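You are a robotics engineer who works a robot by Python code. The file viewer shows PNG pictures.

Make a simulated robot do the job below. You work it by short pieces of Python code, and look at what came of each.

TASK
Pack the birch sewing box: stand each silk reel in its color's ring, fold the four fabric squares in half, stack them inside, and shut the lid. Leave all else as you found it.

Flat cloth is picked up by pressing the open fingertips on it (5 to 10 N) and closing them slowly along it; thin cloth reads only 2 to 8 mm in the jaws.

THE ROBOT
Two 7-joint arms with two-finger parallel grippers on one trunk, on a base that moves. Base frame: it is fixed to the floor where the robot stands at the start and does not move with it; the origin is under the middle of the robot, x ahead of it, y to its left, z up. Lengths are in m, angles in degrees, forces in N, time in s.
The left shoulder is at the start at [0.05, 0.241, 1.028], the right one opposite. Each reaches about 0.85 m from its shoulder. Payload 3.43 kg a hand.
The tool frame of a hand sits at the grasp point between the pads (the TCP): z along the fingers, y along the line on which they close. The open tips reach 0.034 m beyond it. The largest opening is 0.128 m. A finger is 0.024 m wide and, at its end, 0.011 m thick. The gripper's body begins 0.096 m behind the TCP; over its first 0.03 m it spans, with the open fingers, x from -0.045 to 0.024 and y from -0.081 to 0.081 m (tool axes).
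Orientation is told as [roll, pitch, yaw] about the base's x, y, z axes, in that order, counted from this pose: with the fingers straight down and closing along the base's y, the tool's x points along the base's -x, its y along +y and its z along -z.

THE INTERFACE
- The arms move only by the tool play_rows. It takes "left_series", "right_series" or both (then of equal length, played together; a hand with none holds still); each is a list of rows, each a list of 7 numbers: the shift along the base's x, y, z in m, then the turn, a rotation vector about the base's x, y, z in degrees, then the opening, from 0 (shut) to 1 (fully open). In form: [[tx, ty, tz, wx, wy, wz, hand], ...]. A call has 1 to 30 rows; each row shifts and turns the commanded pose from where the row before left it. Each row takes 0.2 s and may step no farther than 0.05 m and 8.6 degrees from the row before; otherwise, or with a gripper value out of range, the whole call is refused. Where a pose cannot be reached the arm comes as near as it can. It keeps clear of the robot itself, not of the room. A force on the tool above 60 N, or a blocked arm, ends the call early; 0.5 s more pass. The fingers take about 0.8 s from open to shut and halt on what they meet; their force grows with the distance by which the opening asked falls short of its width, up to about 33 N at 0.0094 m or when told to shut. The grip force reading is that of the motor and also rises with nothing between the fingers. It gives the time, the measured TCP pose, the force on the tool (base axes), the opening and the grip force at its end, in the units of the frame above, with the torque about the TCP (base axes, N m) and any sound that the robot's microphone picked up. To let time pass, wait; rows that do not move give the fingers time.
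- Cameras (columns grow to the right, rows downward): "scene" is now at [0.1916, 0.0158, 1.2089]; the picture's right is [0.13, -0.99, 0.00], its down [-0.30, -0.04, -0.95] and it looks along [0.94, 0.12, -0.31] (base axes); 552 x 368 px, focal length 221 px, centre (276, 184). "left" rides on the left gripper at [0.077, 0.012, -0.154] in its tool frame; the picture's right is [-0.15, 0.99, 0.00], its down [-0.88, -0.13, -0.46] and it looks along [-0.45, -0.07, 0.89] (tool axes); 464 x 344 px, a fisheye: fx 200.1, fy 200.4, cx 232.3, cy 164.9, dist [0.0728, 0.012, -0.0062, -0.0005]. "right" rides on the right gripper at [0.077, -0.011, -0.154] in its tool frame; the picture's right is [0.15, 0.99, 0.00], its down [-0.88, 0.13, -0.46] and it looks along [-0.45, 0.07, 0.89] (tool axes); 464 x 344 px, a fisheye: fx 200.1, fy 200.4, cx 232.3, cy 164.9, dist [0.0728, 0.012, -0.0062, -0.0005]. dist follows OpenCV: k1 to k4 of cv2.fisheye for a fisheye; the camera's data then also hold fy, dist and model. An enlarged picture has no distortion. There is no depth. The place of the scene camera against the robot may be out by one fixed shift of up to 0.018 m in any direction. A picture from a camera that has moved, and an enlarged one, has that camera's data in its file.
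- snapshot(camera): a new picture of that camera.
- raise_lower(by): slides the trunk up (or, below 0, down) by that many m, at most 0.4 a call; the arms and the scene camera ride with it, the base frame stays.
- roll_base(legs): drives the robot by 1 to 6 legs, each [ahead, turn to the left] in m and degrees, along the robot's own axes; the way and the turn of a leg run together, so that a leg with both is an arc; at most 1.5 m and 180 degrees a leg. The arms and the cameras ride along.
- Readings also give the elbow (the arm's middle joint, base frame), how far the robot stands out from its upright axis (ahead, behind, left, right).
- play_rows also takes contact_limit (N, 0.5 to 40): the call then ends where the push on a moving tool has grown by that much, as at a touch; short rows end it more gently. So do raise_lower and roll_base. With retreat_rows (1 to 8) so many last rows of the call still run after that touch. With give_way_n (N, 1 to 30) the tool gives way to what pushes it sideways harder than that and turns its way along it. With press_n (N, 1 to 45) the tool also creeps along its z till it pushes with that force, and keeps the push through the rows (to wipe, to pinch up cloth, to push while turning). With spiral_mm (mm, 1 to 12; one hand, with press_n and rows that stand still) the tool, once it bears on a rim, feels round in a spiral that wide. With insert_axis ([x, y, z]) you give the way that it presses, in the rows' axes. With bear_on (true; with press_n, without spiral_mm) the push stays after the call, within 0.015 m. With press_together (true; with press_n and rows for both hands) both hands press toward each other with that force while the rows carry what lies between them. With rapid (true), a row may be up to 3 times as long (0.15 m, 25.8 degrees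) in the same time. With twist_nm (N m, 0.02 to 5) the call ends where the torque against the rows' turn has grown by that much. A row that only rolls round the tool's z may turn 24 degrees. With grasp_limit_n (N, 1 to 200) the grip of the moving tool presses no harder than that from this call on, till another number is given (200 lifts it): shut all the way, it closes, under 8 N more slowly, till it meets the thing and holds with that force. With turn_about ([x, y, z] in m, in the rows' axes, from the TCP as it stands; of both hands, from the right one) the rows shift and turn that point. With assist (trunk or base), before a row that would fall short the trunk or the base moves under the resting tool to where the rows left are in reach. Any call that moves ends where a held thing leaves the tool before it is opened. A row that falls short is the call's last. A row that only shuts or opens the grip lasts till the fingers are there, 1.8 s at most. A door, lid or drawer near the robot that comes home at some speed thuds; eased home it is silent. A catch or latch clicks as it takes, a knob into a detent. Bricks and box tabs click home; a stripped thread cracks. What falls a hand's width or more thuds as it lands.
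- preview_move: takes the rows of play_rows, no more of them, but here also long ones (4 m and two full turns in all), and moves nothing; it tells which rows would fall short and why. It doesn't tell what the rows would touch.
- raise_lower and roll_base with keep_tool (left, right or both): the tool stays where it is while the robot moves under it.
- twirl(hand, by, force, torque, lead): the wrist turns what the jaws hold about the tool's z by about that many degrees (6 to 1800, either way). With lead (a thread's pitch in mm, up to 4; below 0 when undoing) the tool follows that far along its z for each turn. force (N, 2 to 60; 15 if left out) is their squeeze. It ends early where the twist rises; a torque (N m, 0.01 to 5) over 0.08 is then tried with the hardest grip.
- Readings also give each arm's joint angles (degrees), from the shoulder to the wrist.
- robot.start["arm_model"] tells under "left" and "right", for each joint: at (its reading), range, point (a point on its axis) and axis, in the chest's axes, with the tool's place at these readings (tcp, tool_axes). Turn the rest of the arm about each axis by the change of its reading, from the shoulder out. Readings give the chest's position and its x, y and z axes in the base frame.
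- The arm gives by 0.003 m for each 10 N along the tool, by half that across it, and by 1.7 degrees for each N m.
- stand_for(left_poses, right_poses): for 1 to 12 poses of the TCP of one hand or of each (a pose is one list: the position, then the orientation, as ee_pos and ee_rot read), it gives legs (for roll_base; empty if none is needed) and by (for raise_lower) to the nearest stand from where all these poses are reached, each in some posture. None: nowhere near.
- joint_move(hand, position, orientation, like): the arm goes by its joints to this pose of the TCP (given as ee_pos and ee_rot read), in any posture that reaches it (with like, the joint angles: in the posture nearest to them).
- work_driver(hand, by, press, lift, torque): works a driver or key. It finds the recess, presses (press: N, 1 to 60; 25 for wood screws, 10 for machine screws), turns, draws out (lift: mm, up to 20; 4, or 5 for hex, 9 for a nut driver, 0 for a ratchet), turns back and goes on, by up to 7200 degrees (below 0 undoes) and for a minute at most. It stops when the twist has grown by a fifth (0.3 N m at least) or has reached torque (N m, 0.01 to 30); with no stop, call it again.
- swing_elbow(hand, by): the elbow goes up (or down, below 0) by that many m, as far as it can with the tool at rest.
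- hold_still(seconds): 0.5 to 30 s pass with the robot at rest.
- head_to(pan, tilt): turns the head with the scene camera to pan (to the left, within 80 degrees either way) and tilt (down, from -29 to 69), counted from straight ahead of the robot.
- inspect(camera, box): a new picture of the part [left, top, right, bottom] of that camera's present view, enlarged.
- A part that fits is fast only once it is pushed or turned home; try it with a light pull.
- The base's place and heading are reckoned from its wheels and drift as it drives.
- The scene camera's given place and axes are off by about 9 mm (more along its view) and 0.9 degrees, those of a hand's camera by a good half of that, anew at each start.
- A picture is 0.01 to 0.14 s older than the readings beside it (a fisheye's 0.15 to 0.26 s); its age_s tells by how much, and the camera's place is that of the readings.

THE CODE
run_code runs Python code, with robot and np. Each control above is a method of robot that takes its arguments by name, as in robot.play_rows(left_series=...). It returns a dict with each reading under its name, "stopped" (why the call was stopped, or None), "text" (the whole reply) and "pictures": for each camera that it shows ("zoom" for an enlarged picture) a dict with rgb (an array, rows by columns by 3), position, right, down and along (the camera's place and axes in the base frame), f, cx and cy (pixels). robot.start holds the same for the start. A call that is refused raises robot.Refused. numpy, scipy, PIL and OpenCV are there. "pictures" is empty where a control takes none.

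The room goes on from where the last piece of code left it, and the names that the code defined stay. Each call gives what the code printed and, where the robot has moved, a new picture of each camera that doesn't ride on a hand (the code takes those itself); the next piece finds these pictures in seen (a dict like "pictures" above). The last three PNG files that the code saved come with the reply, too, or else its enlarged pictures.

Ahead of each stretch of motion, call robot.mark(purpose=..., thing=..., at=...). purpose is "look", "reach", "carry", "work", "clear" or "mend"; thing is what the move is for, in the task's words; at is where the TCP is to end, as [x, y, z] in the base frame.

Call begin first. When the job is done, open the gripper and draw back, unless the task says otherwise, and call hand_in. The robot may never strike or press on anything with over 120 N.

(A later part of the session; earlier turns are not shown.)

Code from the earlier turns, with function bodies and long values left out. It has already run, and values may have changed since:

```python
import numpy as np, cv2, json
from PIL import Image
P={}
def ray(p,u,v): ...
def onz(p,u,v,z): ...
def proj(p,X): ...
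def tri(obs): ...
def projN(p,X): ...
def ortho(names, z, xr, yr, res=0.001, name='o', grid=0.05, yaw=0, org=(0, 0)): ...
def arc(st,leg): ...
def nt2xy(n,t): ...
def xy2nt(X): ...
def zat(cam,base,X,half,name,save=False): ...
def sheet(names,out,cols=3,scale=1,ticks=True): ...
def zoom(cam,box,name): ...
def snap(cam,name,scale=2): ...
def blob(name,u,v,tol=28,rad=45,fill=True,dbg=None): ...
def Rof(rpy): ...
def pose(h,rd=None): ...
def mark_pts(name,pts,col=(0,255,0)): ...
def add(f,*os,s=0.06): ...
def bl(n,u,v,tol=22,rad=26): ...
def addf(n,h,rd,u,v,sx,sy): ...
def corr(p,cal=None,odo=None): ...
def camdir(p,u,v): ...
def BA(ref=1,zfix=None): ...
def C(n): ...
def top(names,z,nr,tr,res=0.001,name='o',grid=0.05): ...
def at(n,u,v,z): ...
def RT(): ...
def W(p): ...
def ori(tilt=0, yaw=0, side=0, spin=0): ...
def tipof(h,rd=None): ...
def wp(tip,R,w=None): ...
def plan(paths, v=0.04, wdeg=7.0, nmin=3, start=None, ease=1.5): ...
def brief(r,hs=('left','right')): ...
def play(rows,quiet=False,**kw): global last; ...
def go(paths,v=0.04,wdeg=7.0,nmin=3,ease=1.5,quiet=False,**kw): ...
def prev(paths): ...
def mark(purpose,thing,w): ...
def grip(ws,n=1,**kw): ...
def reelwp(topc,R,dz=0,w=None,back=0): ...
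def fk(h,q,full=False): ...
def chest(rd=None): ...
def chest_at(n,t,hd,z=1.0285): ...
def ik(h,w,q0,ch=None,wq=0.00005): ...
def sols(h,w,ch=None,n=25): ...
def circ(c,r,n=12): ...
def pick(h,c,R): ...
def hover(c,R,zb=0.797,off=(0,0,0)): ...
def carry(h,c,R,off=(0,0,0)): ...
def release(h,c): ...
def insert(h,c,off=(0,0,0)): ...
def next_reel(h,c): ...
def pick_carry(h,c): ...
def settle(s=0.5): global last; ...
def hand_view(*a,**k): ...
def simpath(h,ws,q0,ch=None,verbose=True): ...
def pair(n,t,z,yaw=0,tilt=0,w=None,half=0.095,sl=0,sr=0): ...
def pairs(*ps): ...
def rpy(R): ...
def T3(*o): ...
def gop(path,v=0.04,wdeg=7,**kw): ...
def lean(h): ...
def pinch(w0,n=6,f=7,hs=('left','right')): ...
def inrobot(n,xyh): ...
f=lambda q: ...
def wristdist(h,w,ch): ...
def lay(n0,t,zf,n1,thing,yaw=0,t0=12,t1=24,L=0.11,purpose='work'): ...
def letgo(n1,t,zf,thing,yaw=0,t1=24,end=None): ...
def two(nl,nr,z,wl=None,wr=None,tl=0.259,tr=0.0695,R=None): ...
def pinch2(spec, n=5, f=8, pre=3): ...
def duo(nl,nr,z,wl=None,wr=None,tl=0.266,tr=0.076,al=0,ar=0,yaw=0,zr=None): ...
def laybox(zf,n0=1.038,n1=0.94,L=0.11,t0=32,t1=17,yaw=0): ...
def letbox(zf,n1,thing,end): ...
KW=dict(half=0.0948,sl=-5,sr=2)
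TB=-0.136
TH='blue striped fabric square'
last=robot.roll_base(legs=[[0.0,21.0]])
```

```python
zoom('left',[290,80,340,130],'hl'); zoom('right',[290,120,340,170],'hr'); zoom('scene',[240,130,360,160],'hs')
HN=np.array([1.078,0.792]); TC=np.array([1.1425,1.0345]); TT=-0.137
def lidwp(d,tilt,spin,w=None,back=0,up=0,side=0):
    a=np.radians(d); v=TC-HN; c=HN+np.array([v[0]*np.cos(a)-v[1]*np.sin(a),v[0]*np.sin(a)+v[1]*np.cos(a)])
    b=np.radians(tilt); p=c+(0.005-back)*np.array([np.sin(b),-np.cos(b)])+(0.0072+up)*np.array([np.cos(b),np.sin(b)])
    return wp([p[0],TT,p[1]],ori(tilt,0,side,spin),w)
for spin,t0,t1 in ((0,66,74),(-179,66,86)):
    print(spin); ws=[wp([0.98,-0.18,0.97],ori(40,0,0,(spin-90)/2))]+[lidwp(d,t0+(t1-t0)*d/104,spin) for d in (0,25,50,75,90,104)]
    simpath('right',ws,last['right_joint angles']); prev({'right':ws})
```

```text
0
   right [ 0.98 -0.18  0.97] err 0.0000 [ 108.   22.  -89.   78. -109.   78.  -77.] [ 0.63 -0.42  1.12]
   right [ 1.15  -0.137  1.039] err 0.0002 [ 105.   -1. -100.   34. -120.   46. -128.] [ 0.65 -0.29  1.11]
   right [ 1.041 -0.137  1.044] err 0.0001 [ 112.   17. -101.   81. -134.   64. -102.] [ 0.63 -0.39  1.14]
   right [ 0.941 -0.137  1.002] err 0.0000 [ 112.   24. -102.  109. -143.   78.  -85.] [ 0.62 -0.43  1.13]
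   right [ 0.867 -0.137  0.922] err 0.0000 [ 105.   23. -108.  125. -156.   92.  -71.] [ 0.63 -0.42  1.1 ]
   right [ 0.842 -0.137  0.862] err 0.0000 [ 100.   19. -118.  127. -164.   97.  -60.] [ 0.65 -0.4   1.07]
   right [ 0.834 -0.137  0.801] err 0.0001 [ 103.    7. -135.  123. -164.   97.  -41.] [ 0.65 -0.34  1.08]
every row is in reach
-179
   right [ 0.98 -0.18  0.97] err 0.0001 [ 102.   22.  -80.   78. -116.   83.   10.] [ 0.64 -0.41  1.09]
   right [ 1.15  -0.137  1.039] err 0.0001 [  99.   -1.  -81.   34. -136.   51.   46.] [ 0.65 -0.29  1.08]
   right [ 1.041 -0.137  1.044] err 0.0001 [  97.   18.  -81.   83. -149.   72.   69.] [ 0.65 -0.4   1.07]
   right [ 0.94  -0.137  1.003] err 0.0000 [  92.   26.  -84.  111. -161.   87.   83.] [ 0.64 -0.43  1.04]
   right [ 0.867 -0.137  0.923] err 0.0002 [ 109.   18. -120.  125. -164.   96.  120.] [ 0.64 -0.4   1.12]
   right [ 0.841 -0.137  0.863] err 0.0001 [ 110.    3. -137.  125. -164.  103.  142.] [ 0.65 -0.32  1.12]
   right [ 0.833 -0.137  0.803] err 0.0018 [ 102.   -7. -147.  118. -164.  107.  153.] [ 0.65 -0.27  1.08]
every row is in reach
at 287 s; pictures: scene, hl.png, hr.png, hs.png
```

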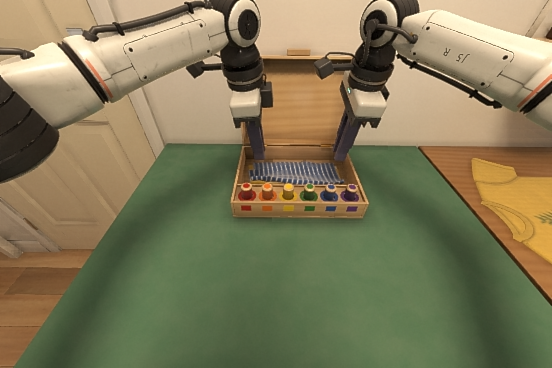

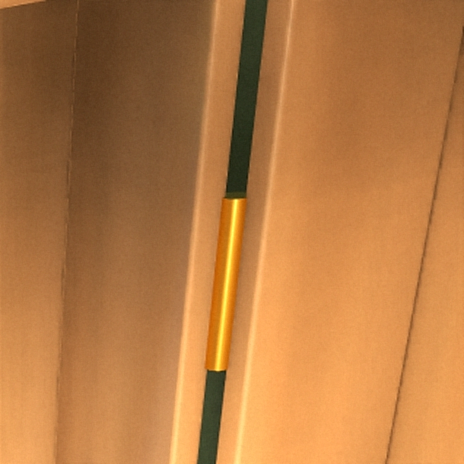

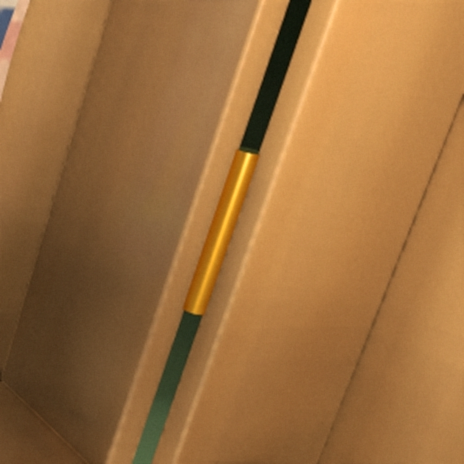

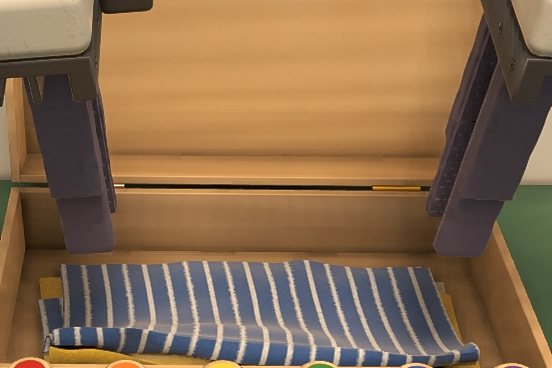

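```python
print(T3(('hr',247,152),('hs',373,188.5)),T3(('hr',193,314),('hs',421,189)),T3(('hl',217,370),('hs',125,186)))
mark('reach','lid',lidwp(0,66,0))
Lq=ori(5,0,0,-80)
gop({'right':[wp([0.925,-0.22,0.92],ori(24,0,0,-70),0.04),wp([0.99,-0.17,1.02],ori(50,0,0,-25),0.07),lidwp(0,66,0,0.084,back=0.04,up=0.004)],
     'left':[wp([0.89,0.01,0.91],ori(9,0,-3,-88),0.04),wp([0.78,0.14,0.96],ori(6,0,0,-83),0.10),wp([0.72,0.21,0.975],Lq,0.128)]},v=0.04,wdeg=8)
settle(); snap('right','rp',2); zoom('right',[180,90,290,200],'tr'); zoom('scene',[265,30,340,80],'ts')
```

```text
(array([ 1.0715, -0.2203,  0.7953]), [0.0, 0.0]) (array([ 1.0725, -0.253 ,  0.7946]), [0.0, 0.0]) (array([ 1.0727, -0.0523,  0.7941]), [0.0007, 0.0007])
t=290.3 stopped=None ["left joints allow a turn about the tool's z of: [140.0, -210.0]", "right joints allow a turn about the tool's z of: [310.0, -60.0]", 'stops so far: 1']
  right tip [ 1.1149 -0.1367  1.059 ] rot [-0.1, -66.3, 15.1] F [-1.6, 1.5, -0.1] w 0.0832 g 0.0 q [108.9, 6.5, -98.7, 51.7, -125.1, 53.4, -118.9] elb [ 0.6443 -0.3326  1.127 ]
  left tip [0.7195 0.2102 0.9753] rot [5.1, -0.8, -64.9] F [-0.1, 0.5, 0.3] w 0.1258 g 0.1 q [119.5, 56.7, -87.0, 103.2, 109.1, -109.3, -30.0] elb [0.5103 0.4137 1.122 ]
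at 291 s; pictures: scene, rp.png, tr.png, ts.png
```

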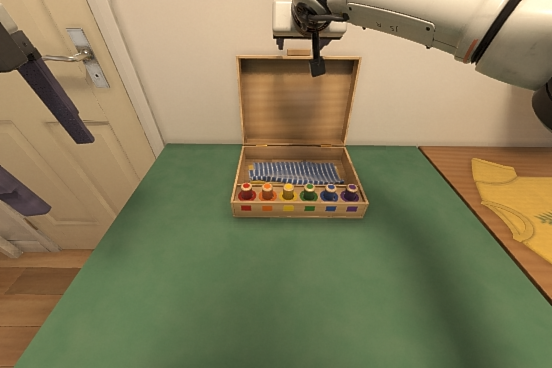

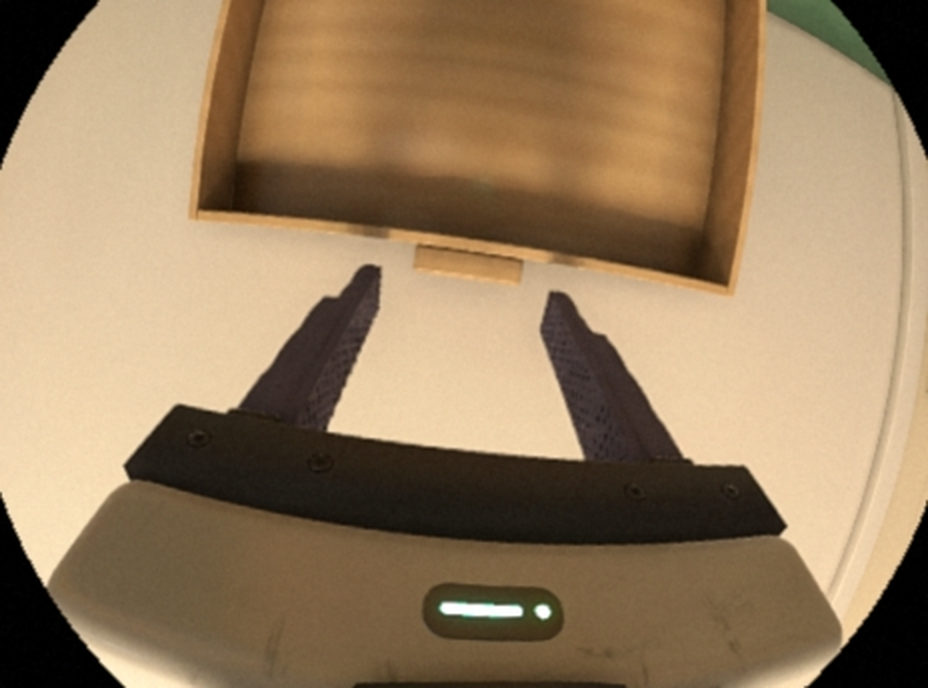

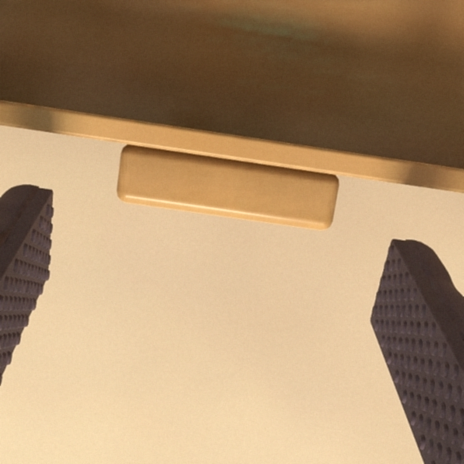

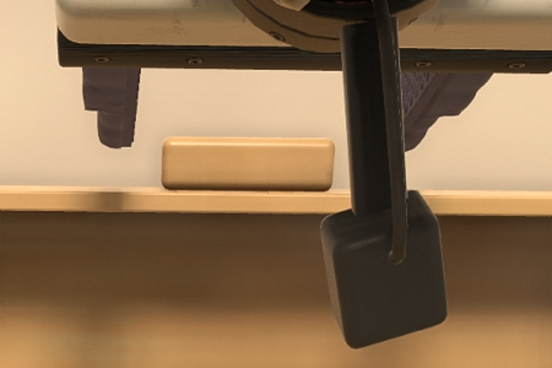

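```python
for nm,a,b,c in (('base L',(214,157),(163,189),(340,175)),('top L',(272,178),(163,142),(332,226)),('base R',(139,286),(332,191),(121,144)),('top R',(190,302),(334,144),(117,196))):
    print(nm,T3(('tabL',)+a,('ts',)+b,('tr',)+c),T3(('tabL',)+a,('tr',)+c)[0])
print('lid TR',T3(('lidL',353,285),('tabS',460,111),('rp',94.5,109)),'lid TL',T3(('lidL',434,155),('rp',366.5,147.5)))
# far top corner of the tab's left end, on the plane of that end
def ont(n,u,v,t):
    o,d=ray(P[C(n)],u,v); o=xy2nt(o); d=RT().T@d; return o+d*(t-o[1])/d[1]
print([ont('tabL',u,v,-0.107) for u,v in ((214,156),(272,176),(289,164),(232,151))])
print([ont('ts',250,v,-0.137) for v in (138,)], 'wall', at('lp',346,30,0.739))
Image.fromarray(cv2.resize(P['tabL']['rgb'][120:240,190:310],None,fx=6,fy=6,interpolation=cv2.INTER_CUBIC)).save('t6.png')
```

```text
base L (array([ 1.1327, -0.1063,  1.0291]), [0.0013, 0.0007, 0.001]) [ 1.1325 -0.1059  1.0291]
top L (array([ 1.1295, -0.1066,  1.0438]), [0.001, 0.0005, 0.0008]) [ 1.1295 -0.1068  1.0436]
base R (array([ 1.1362, -0.1666,  1.0284]), [0.0017, 0.0006, 0.0016]) [ 1.1354 -0.166   1.0286]
top R (array([ 1.137 , -0.1657,  1.0423]), [0.0024, 0.0008, 0.0018]) [ 1.1361 -0.165   1.0422]
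lid TR (array([ 1.129 , -0.2997,  1.0273]), [0.0044, 0.0009, 0.0037]) lid TL (array([1.1212, 0.0252, 1.0317]), [0.0019, 0.0019])
[array([ 1.1366, -0.107 ,  1.0264]), array([ 1.1323, -0.107 ,  1.0417]), array([ 1.1459, -0.107 ,  1.0393]), array([ 1.145 , -0.107 ,  1.0267])]
[array([ 1.1383, -0.137 ,  1.044 ])] wall [1.1657 0.0799 0.739 ]
at 291 s; pictures: t6.png
```

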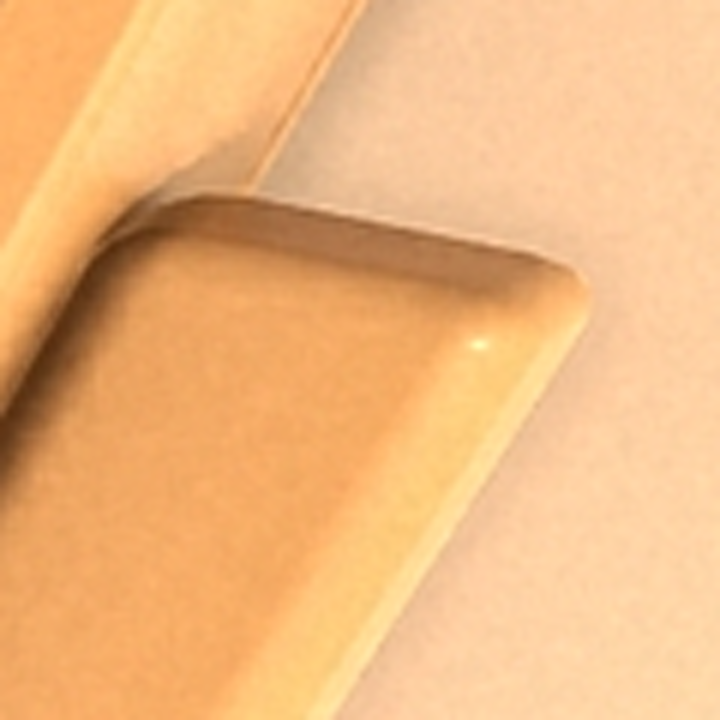

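```python
HN=np.array([1.076,0.7925]); TC=np.array([1.140,1.0345]); TT=-0.1365
gop({'right':[lidwp(0,66,0,0.078,back=0.012,up=0.002),lidwp(0,66,0,0.074)]},v=0.012,contact_limit=6)
r=grip({'right':0},grasp_limit_n=16)
settle(); zoom('right',[180,90,290,200],'tr'); zoom('scene',[265,30,340,80],'ts'); snap('left','lp',2)
```

```text
t=293.1 stopped=None ["right joints allow a turn about the tool's z of: [310.0, -40.0]", 'stops so far: 1']
  right tip [ 1.1475 -0.1368  1.04  ] rot [-0.1, -66.0, 15.4] F [-2.1, 1.4, 1.0] w 0.0752 g 0.1 q [104.8, -0.1, -97.9, 35.9, -122.0, 47.1, -127.3] elb [ 0.6499 -0.2968  1.106 ]
t=294.5 stopped=None ["right joints allow a turn about the tool's z of: [310.0, -40.0]", 'stops so far: 1']
  right tip [ 1.1474 -0.1357  1.04  ] rot [-0.2, -66.2, 15.5] F [-1.2, 2.9, 2.0] w 0.0599 g 14.3 q [104.8, -0.1, -98.1, 36.2, -122.3, 47.0, -126.9] elb [ 0.6499 -0.2968  1.106 ]
at 295 s; pictures: scene, tr.png, ts.png, lp.png
```

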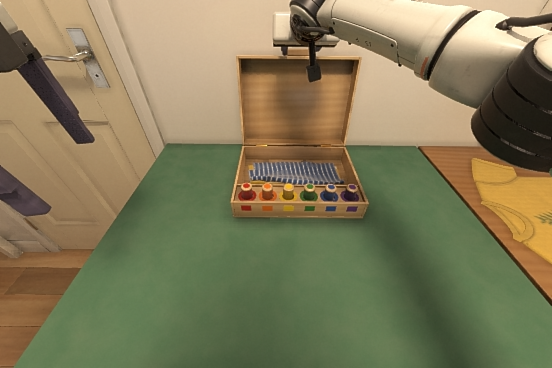

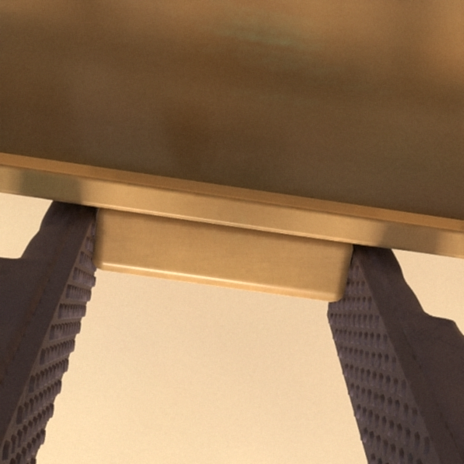

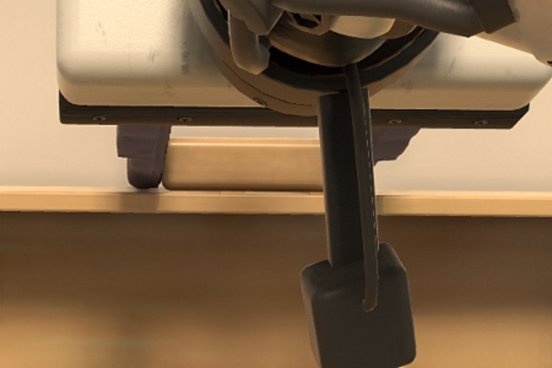

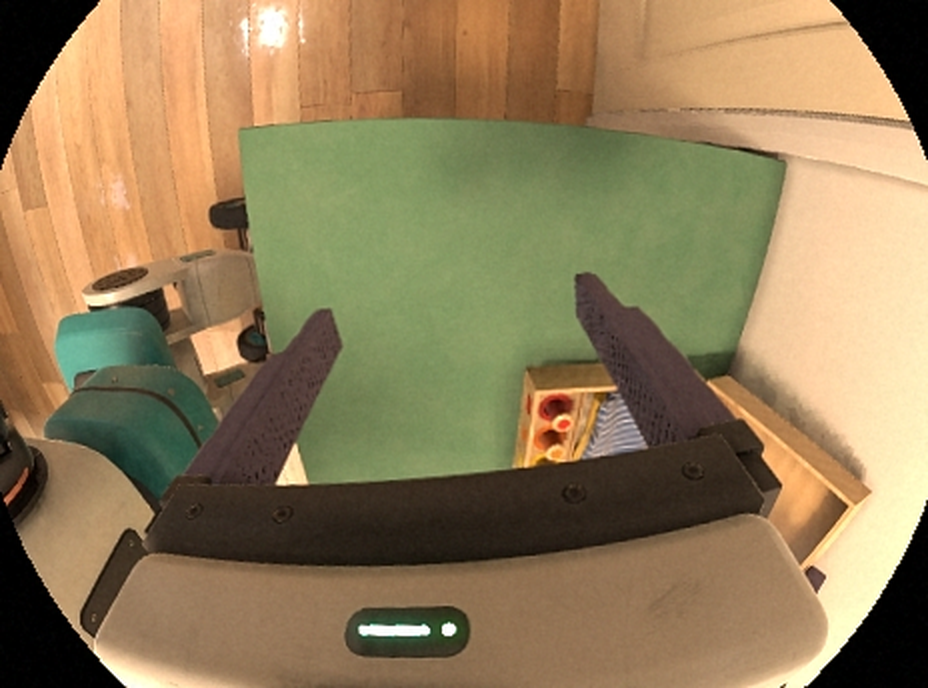

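```python
TT=-0.136
tl_=lambda d: 66+8*d/102
mark('work','lid',lidwp(102,74,0))
gop({'right':[lidwp(d,tl_(d),0) for d in (7,14,21,28,35)]},v=0.014,ease=2)
settle(); brief(last,['right']); print(last['right_wrist_torque']); zoom('right',[180,90,290,200],'tr'); zoom('scene',[200,40,400,230],'ts')
```

```text
t=298.0 stopped=None ["right joints allow a turn about the tool's z of: [290.0, -100.0]", 'stops so far: 1']
  right tip [ 0.9962 -0.1361  1.036 ] rot [-0.3, -69.3, 15.6] F [-4.7, 1.9, 7.2] w 0.0599 g 14.4 q [113.4, 21.3, -101.3, 93.8, -137.6, 69.6, -94.1] elb [ 0.6228 -0.4117  1.143 ]
t=298.5 stopped=None ['stops so far: 1']
  right tip [ 0.996  -0.136   1.0359] rot [-0.3, -69.2, 15.6] F [-4.8, 2.0, 7.0] w 0.0599 g 14.8 q [113.4, 21.3, -101.3, 93.7, -137.5, 69.6, -94.2] elb [ 0.6228 -0.4117  1.143 ]
[-0.33, -0.05, -0.45]
at 298 s; pictures: scene, tr.png, ts.png
```

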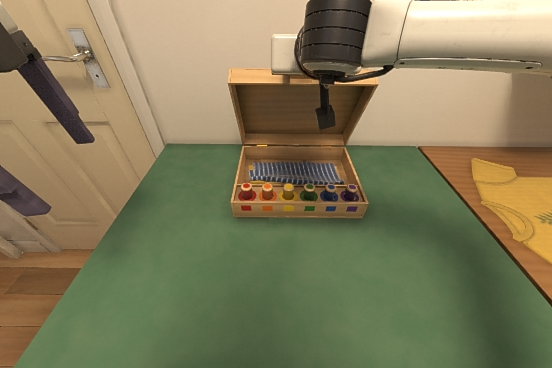

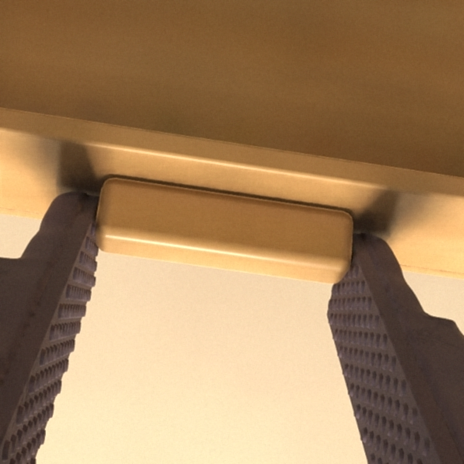

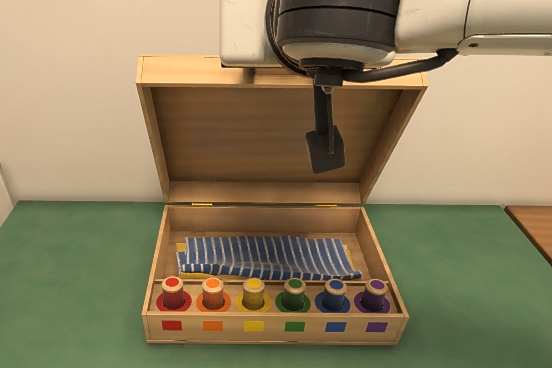

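```python
TC0=TC.copy(); TC=HN+(TC0-HN)*(1+0.003/0.25)
gop({'right':[lidwp(d,tl_(d),0) for d in (42,49,56,63,70,75)]},v=0.014,ease=2)
settle(); brief(last,['right']); zoom('right',[180,90,290,200],'tr'); zoom('scene',[200,70,400,240],'ts'); zoom('left',[240,150,440,310],'tl')
```

```text
t=301.7 stopped=None ["right joints allow a turn about the tool's z of: [250.0, -150.0]", 'stops so far: 1']
  right tip [ 0.8619 -0.1363  0.9199] rot [0.0, -71.3, 15.3] F [-7.6, -0.2, 3.5] w 0.0599 g 14.9 q [105.7, 23.0, -109.4, 125.5, -154.8, 92.3, -69.1] elb [ 0.6329 -0.4206  1.102 ]
t=302.2 stopped=None ['stops so far: 1']
  right tip [ 0.8618 -0.1363  0.9196] rot [0.1, -71.2, 15.2] F [-7.6, -0.8, 3.5] w 0.0599 g 14.8 q [105.7, 23.0, -109.4, 125.5, -154.7, 92.3, -69.1] elb [ 0.6329 -0.4206  1.102 ]
at 302 s; pictures: scene, tr.png, ts.png, tl.png
```

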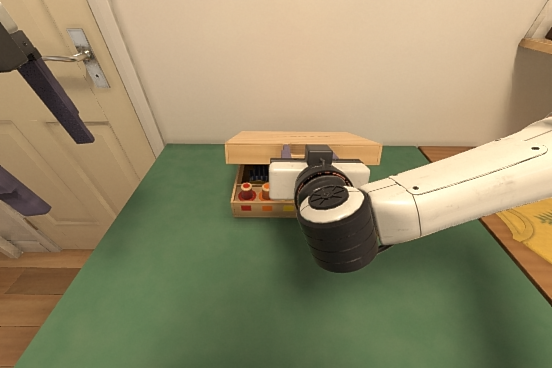

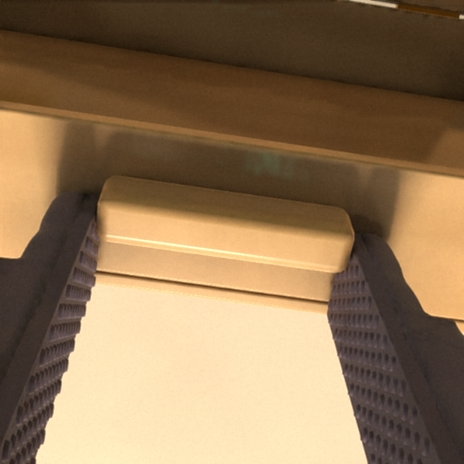

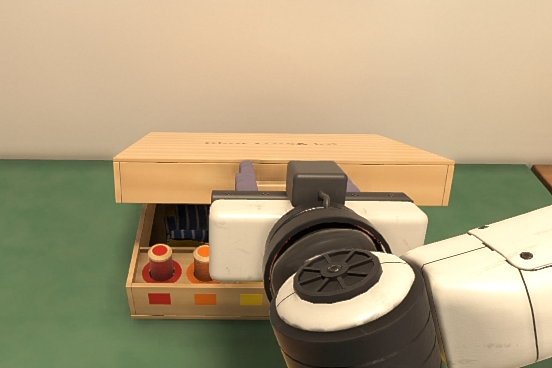

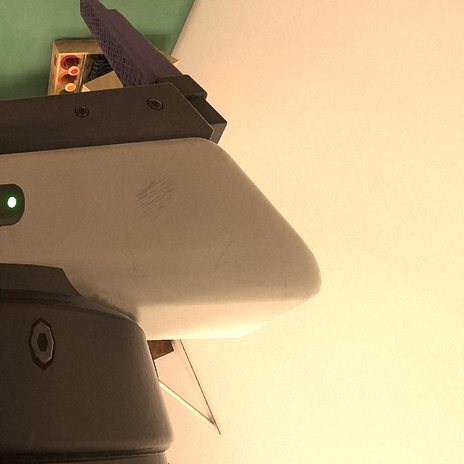

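```python
TC=HN+(TC0-HN)*(1+0.0065/0.25)
gop({'right':[lidwp(d,tl_(d),0) for d in (81,87,92,97)]},v=0.012,ease=2)
r=gop({'right':[lidwp(d,74,0) for d in (100,103)]},v=0.004,ease=0.5,contact_limit=6)
settle(); brief(last,['right']); zoom('right',[130,40,340,220],'tr'); zoom('scene',[200,120,400,240],'ts'); zoom('left',[250,165,380,250],'tl')
```

```text
t=304.6 stopped=None ["right joints allow a turn about the tool's z of: [220.0, -150.0]", 'stops so far: 1']
  right tip [ 0.829  -0.1365  0.8328] rot [0.2, -73.7, 15.1] F [-5.7, 1.6, 1.6] w 0.06 g 15.0 q [102.4, 12.5, -127.3, 126.7, -164.3, 99.1, -49.5] elb [ 0.6511 -0.3686  1.082 ]
t=306.2 stopped=stopped in row 5 (right hand): the force on the tool changed by as much as was asked; the commanded pose now lies on the row's line, as far along as the tool got ["right joints allow a turn about the tool's z of: [220.0, -150.0]", 'stops so far: 1', "stopped in row 5 (right hand): the force on the tool changed by as much as was asked; the commanded pose now lies on the row's line, as far along as the tool got"]
  right tip [ 0.8278 -0.1366  0.8253] rot [0.2, -74.2, 15.1] F [-4.7, -0.3, 1.5] w 0.0599 g 14.4 q [102.4, 10.6, -129.6, 126.1, -164.6, 99.5, -46.9] elb [ 0.6528 -0.3587  1.083 ]
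t=306.7 stopped=None ['stops so far: 1']
  right tip [ 0.8278 -0.1366  0.8253] rot [0.2, -74.1, 15.1] F [-4.5, -0.1, 1.3] w 0.0599 g 14.4 q [102.4, 10.6, -129.6, 126.1, -164.6, 99.5, -46.9] elb [ 0.6528 -0.3587  1.083 ]
at 307 s; pictures: scene, tr.png, ts.png, tl.png
```

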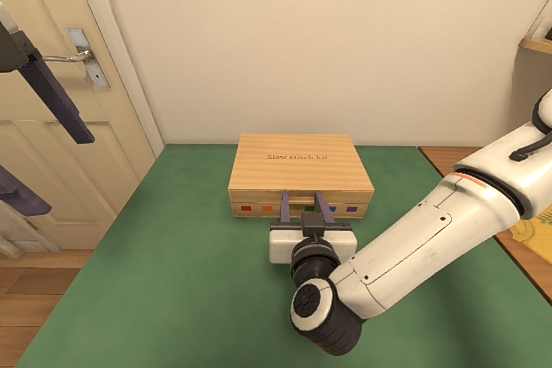

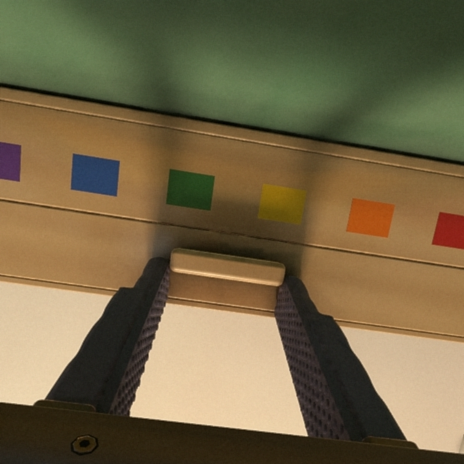

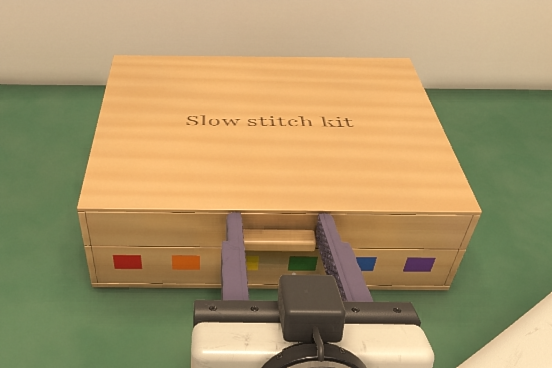

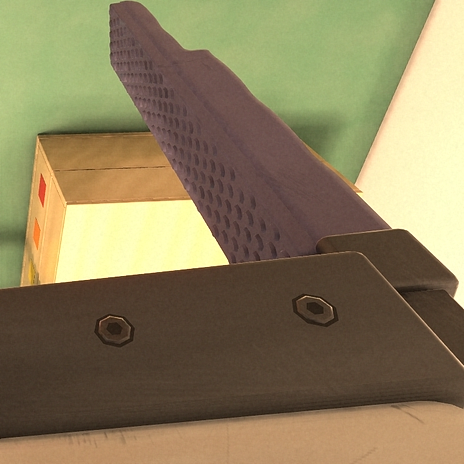

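```python
t0=tipof('right'); Ra=pose('right')[1]
end=wp([0.72,-0.42,0.975],ori(25,0,0,-10),0.128)
mark('clear','lid',end)
grip({'right':0.08},grasp_limit_n=200)
gop({'right':[wp(t0+[-0.025,0,0.015],Ra,0.09),wp([0.77,-0.20,0.89],ori(58,0,0,0),0.11),end]},v=0.04)
settle(1.0); zoom('scene',[215,120,395,240],'ts'); zoom('scene',[222,175,297,225],'ts1'); zoom('scene',[305,175,380,225],'ts2'); sheet(['ts1','ts2'],'sh',cols=2); snap('right','rp',2)
print('front bottom',at('ts1',85,308,0.739),at('ts2',440,312,0.739))
```

```text
t=307.7 stopped=None ["right joints allow a turn about the tool's z of: [220.0, -150.0]", 'stops so far: 1']
  right tip [ 0.8279 -0.1358  0.8243] rot [0.4, -73.8, 14.8] F [-3.4, 0.1, 0.9] w 0.0796 g 0.0 q [102.3, 10.6, -129.3, 125.9, -164.2, 99.3, -47.0] elb [ 0.6528 -0.3587  1.083 ]
Traceback (most recent call last):
  File "code111", line 6, in <module>
    gop({'right':[wp(t0+[-0.025,0,0.015],Ra,0.09),wp([0.77,-0.20,0.89],ori(58,0,0,0),0.11),end]},v=0.04)
    ~~~^^^^^^^^^^^^^^^^^^^^^^^^^^^^^^^^^^^^^^^^^^^^^^^^^^^^^^^^^^^^^^^^^^^^^^^^^^^^^^^^^^^^^^^^^^^^^^^^^
  File "code49", line 4, in gop
    assert 'every row' in t, t
           ^^^^^^^^^^^^^^^^
AssertionError: right hand would fall short: row 5, 6 (row 5: joint 4 at its end (1 is at the shoulder); short by 0.037 m and 5.0 degrees; another posture of the arm reaches the last pose; with assist the robot looks for a place from which the rows are in reach)
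at 308 s; pictures: scene
```

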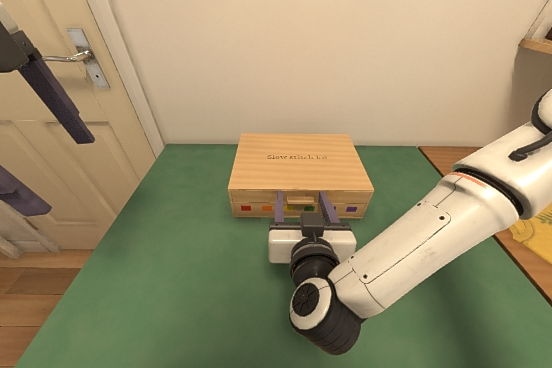

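```python
end=wp([0.76,-0.40,0.975],ori(15,0,0,-15),0.128)
mark('clear','lid',end)
gop({'right':[wp(t0+[-0.02,0,0.015],ori(70),0.09),wp([0.795,-0.18,0.89],ori(45,0,0,-3),0.11),end]},v=0.04)
settle(1.0); zoom('scene',[215,120,395,240],'ts'); zoom('scene',[222,175,297,225],'ts1'); zoom('scene',[305,175,380,225],'ts2'); sheet(['ts1','ts2'],'sh',cols=2); snap('right','rp',2)
```

```text
t=310.6 stopped=None ["right joints allow a turn about the tool's z of: [300.0, -50.0]", 'stops so far: 1']
  right tip [ 0.761  -0.4003  0.9761] rot [3.8, -14.6, -0.2] F [-1.2, 0.3, -0.5] w 0.1269 g 0.0 q [130.0, 62.1, -101.0, 103.8, -76.3, 98.2, -123.4] elb [ 0.477  -0.5824  1.131 ]
at 312 s; pictures: scene, ts2.png, sh.png, rp.png
```

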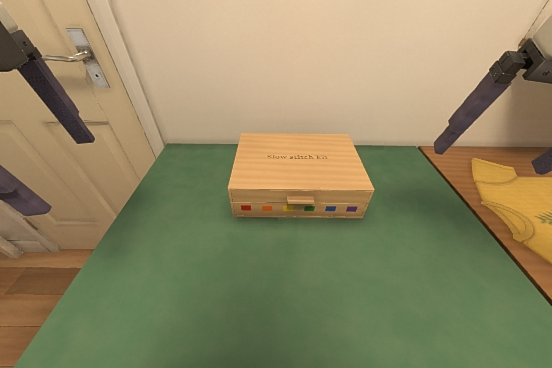

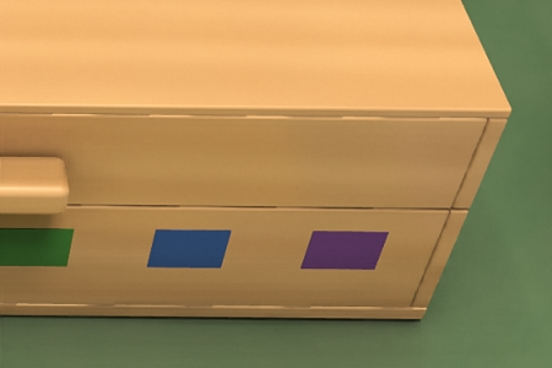

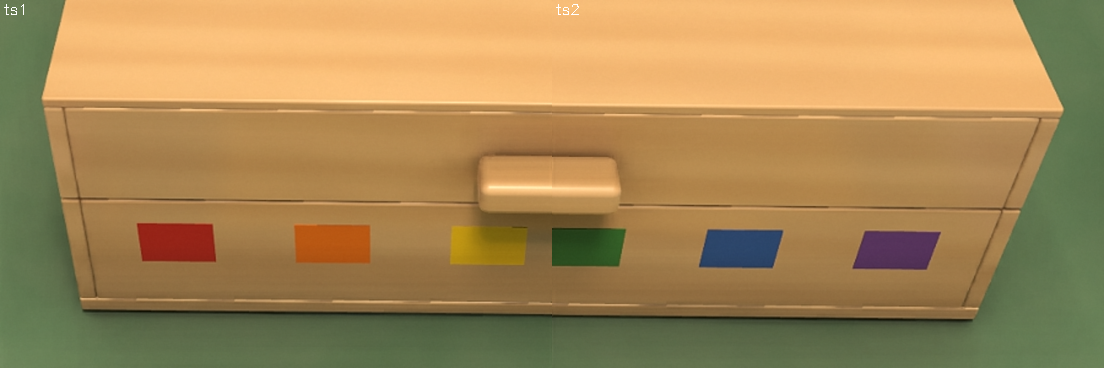

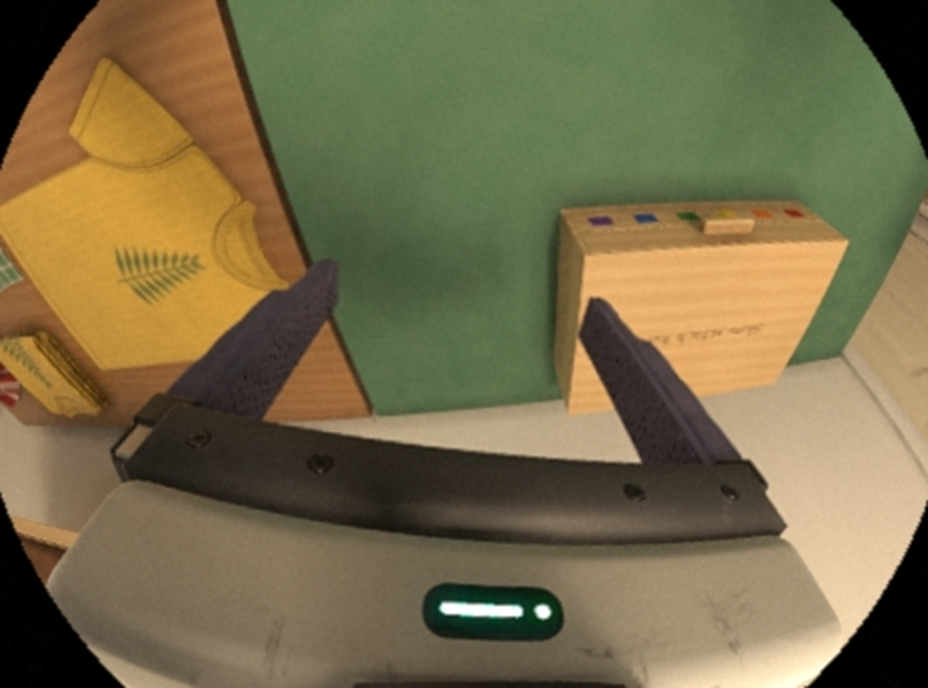

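Request:
hand_in()

```text
Handed in.
```

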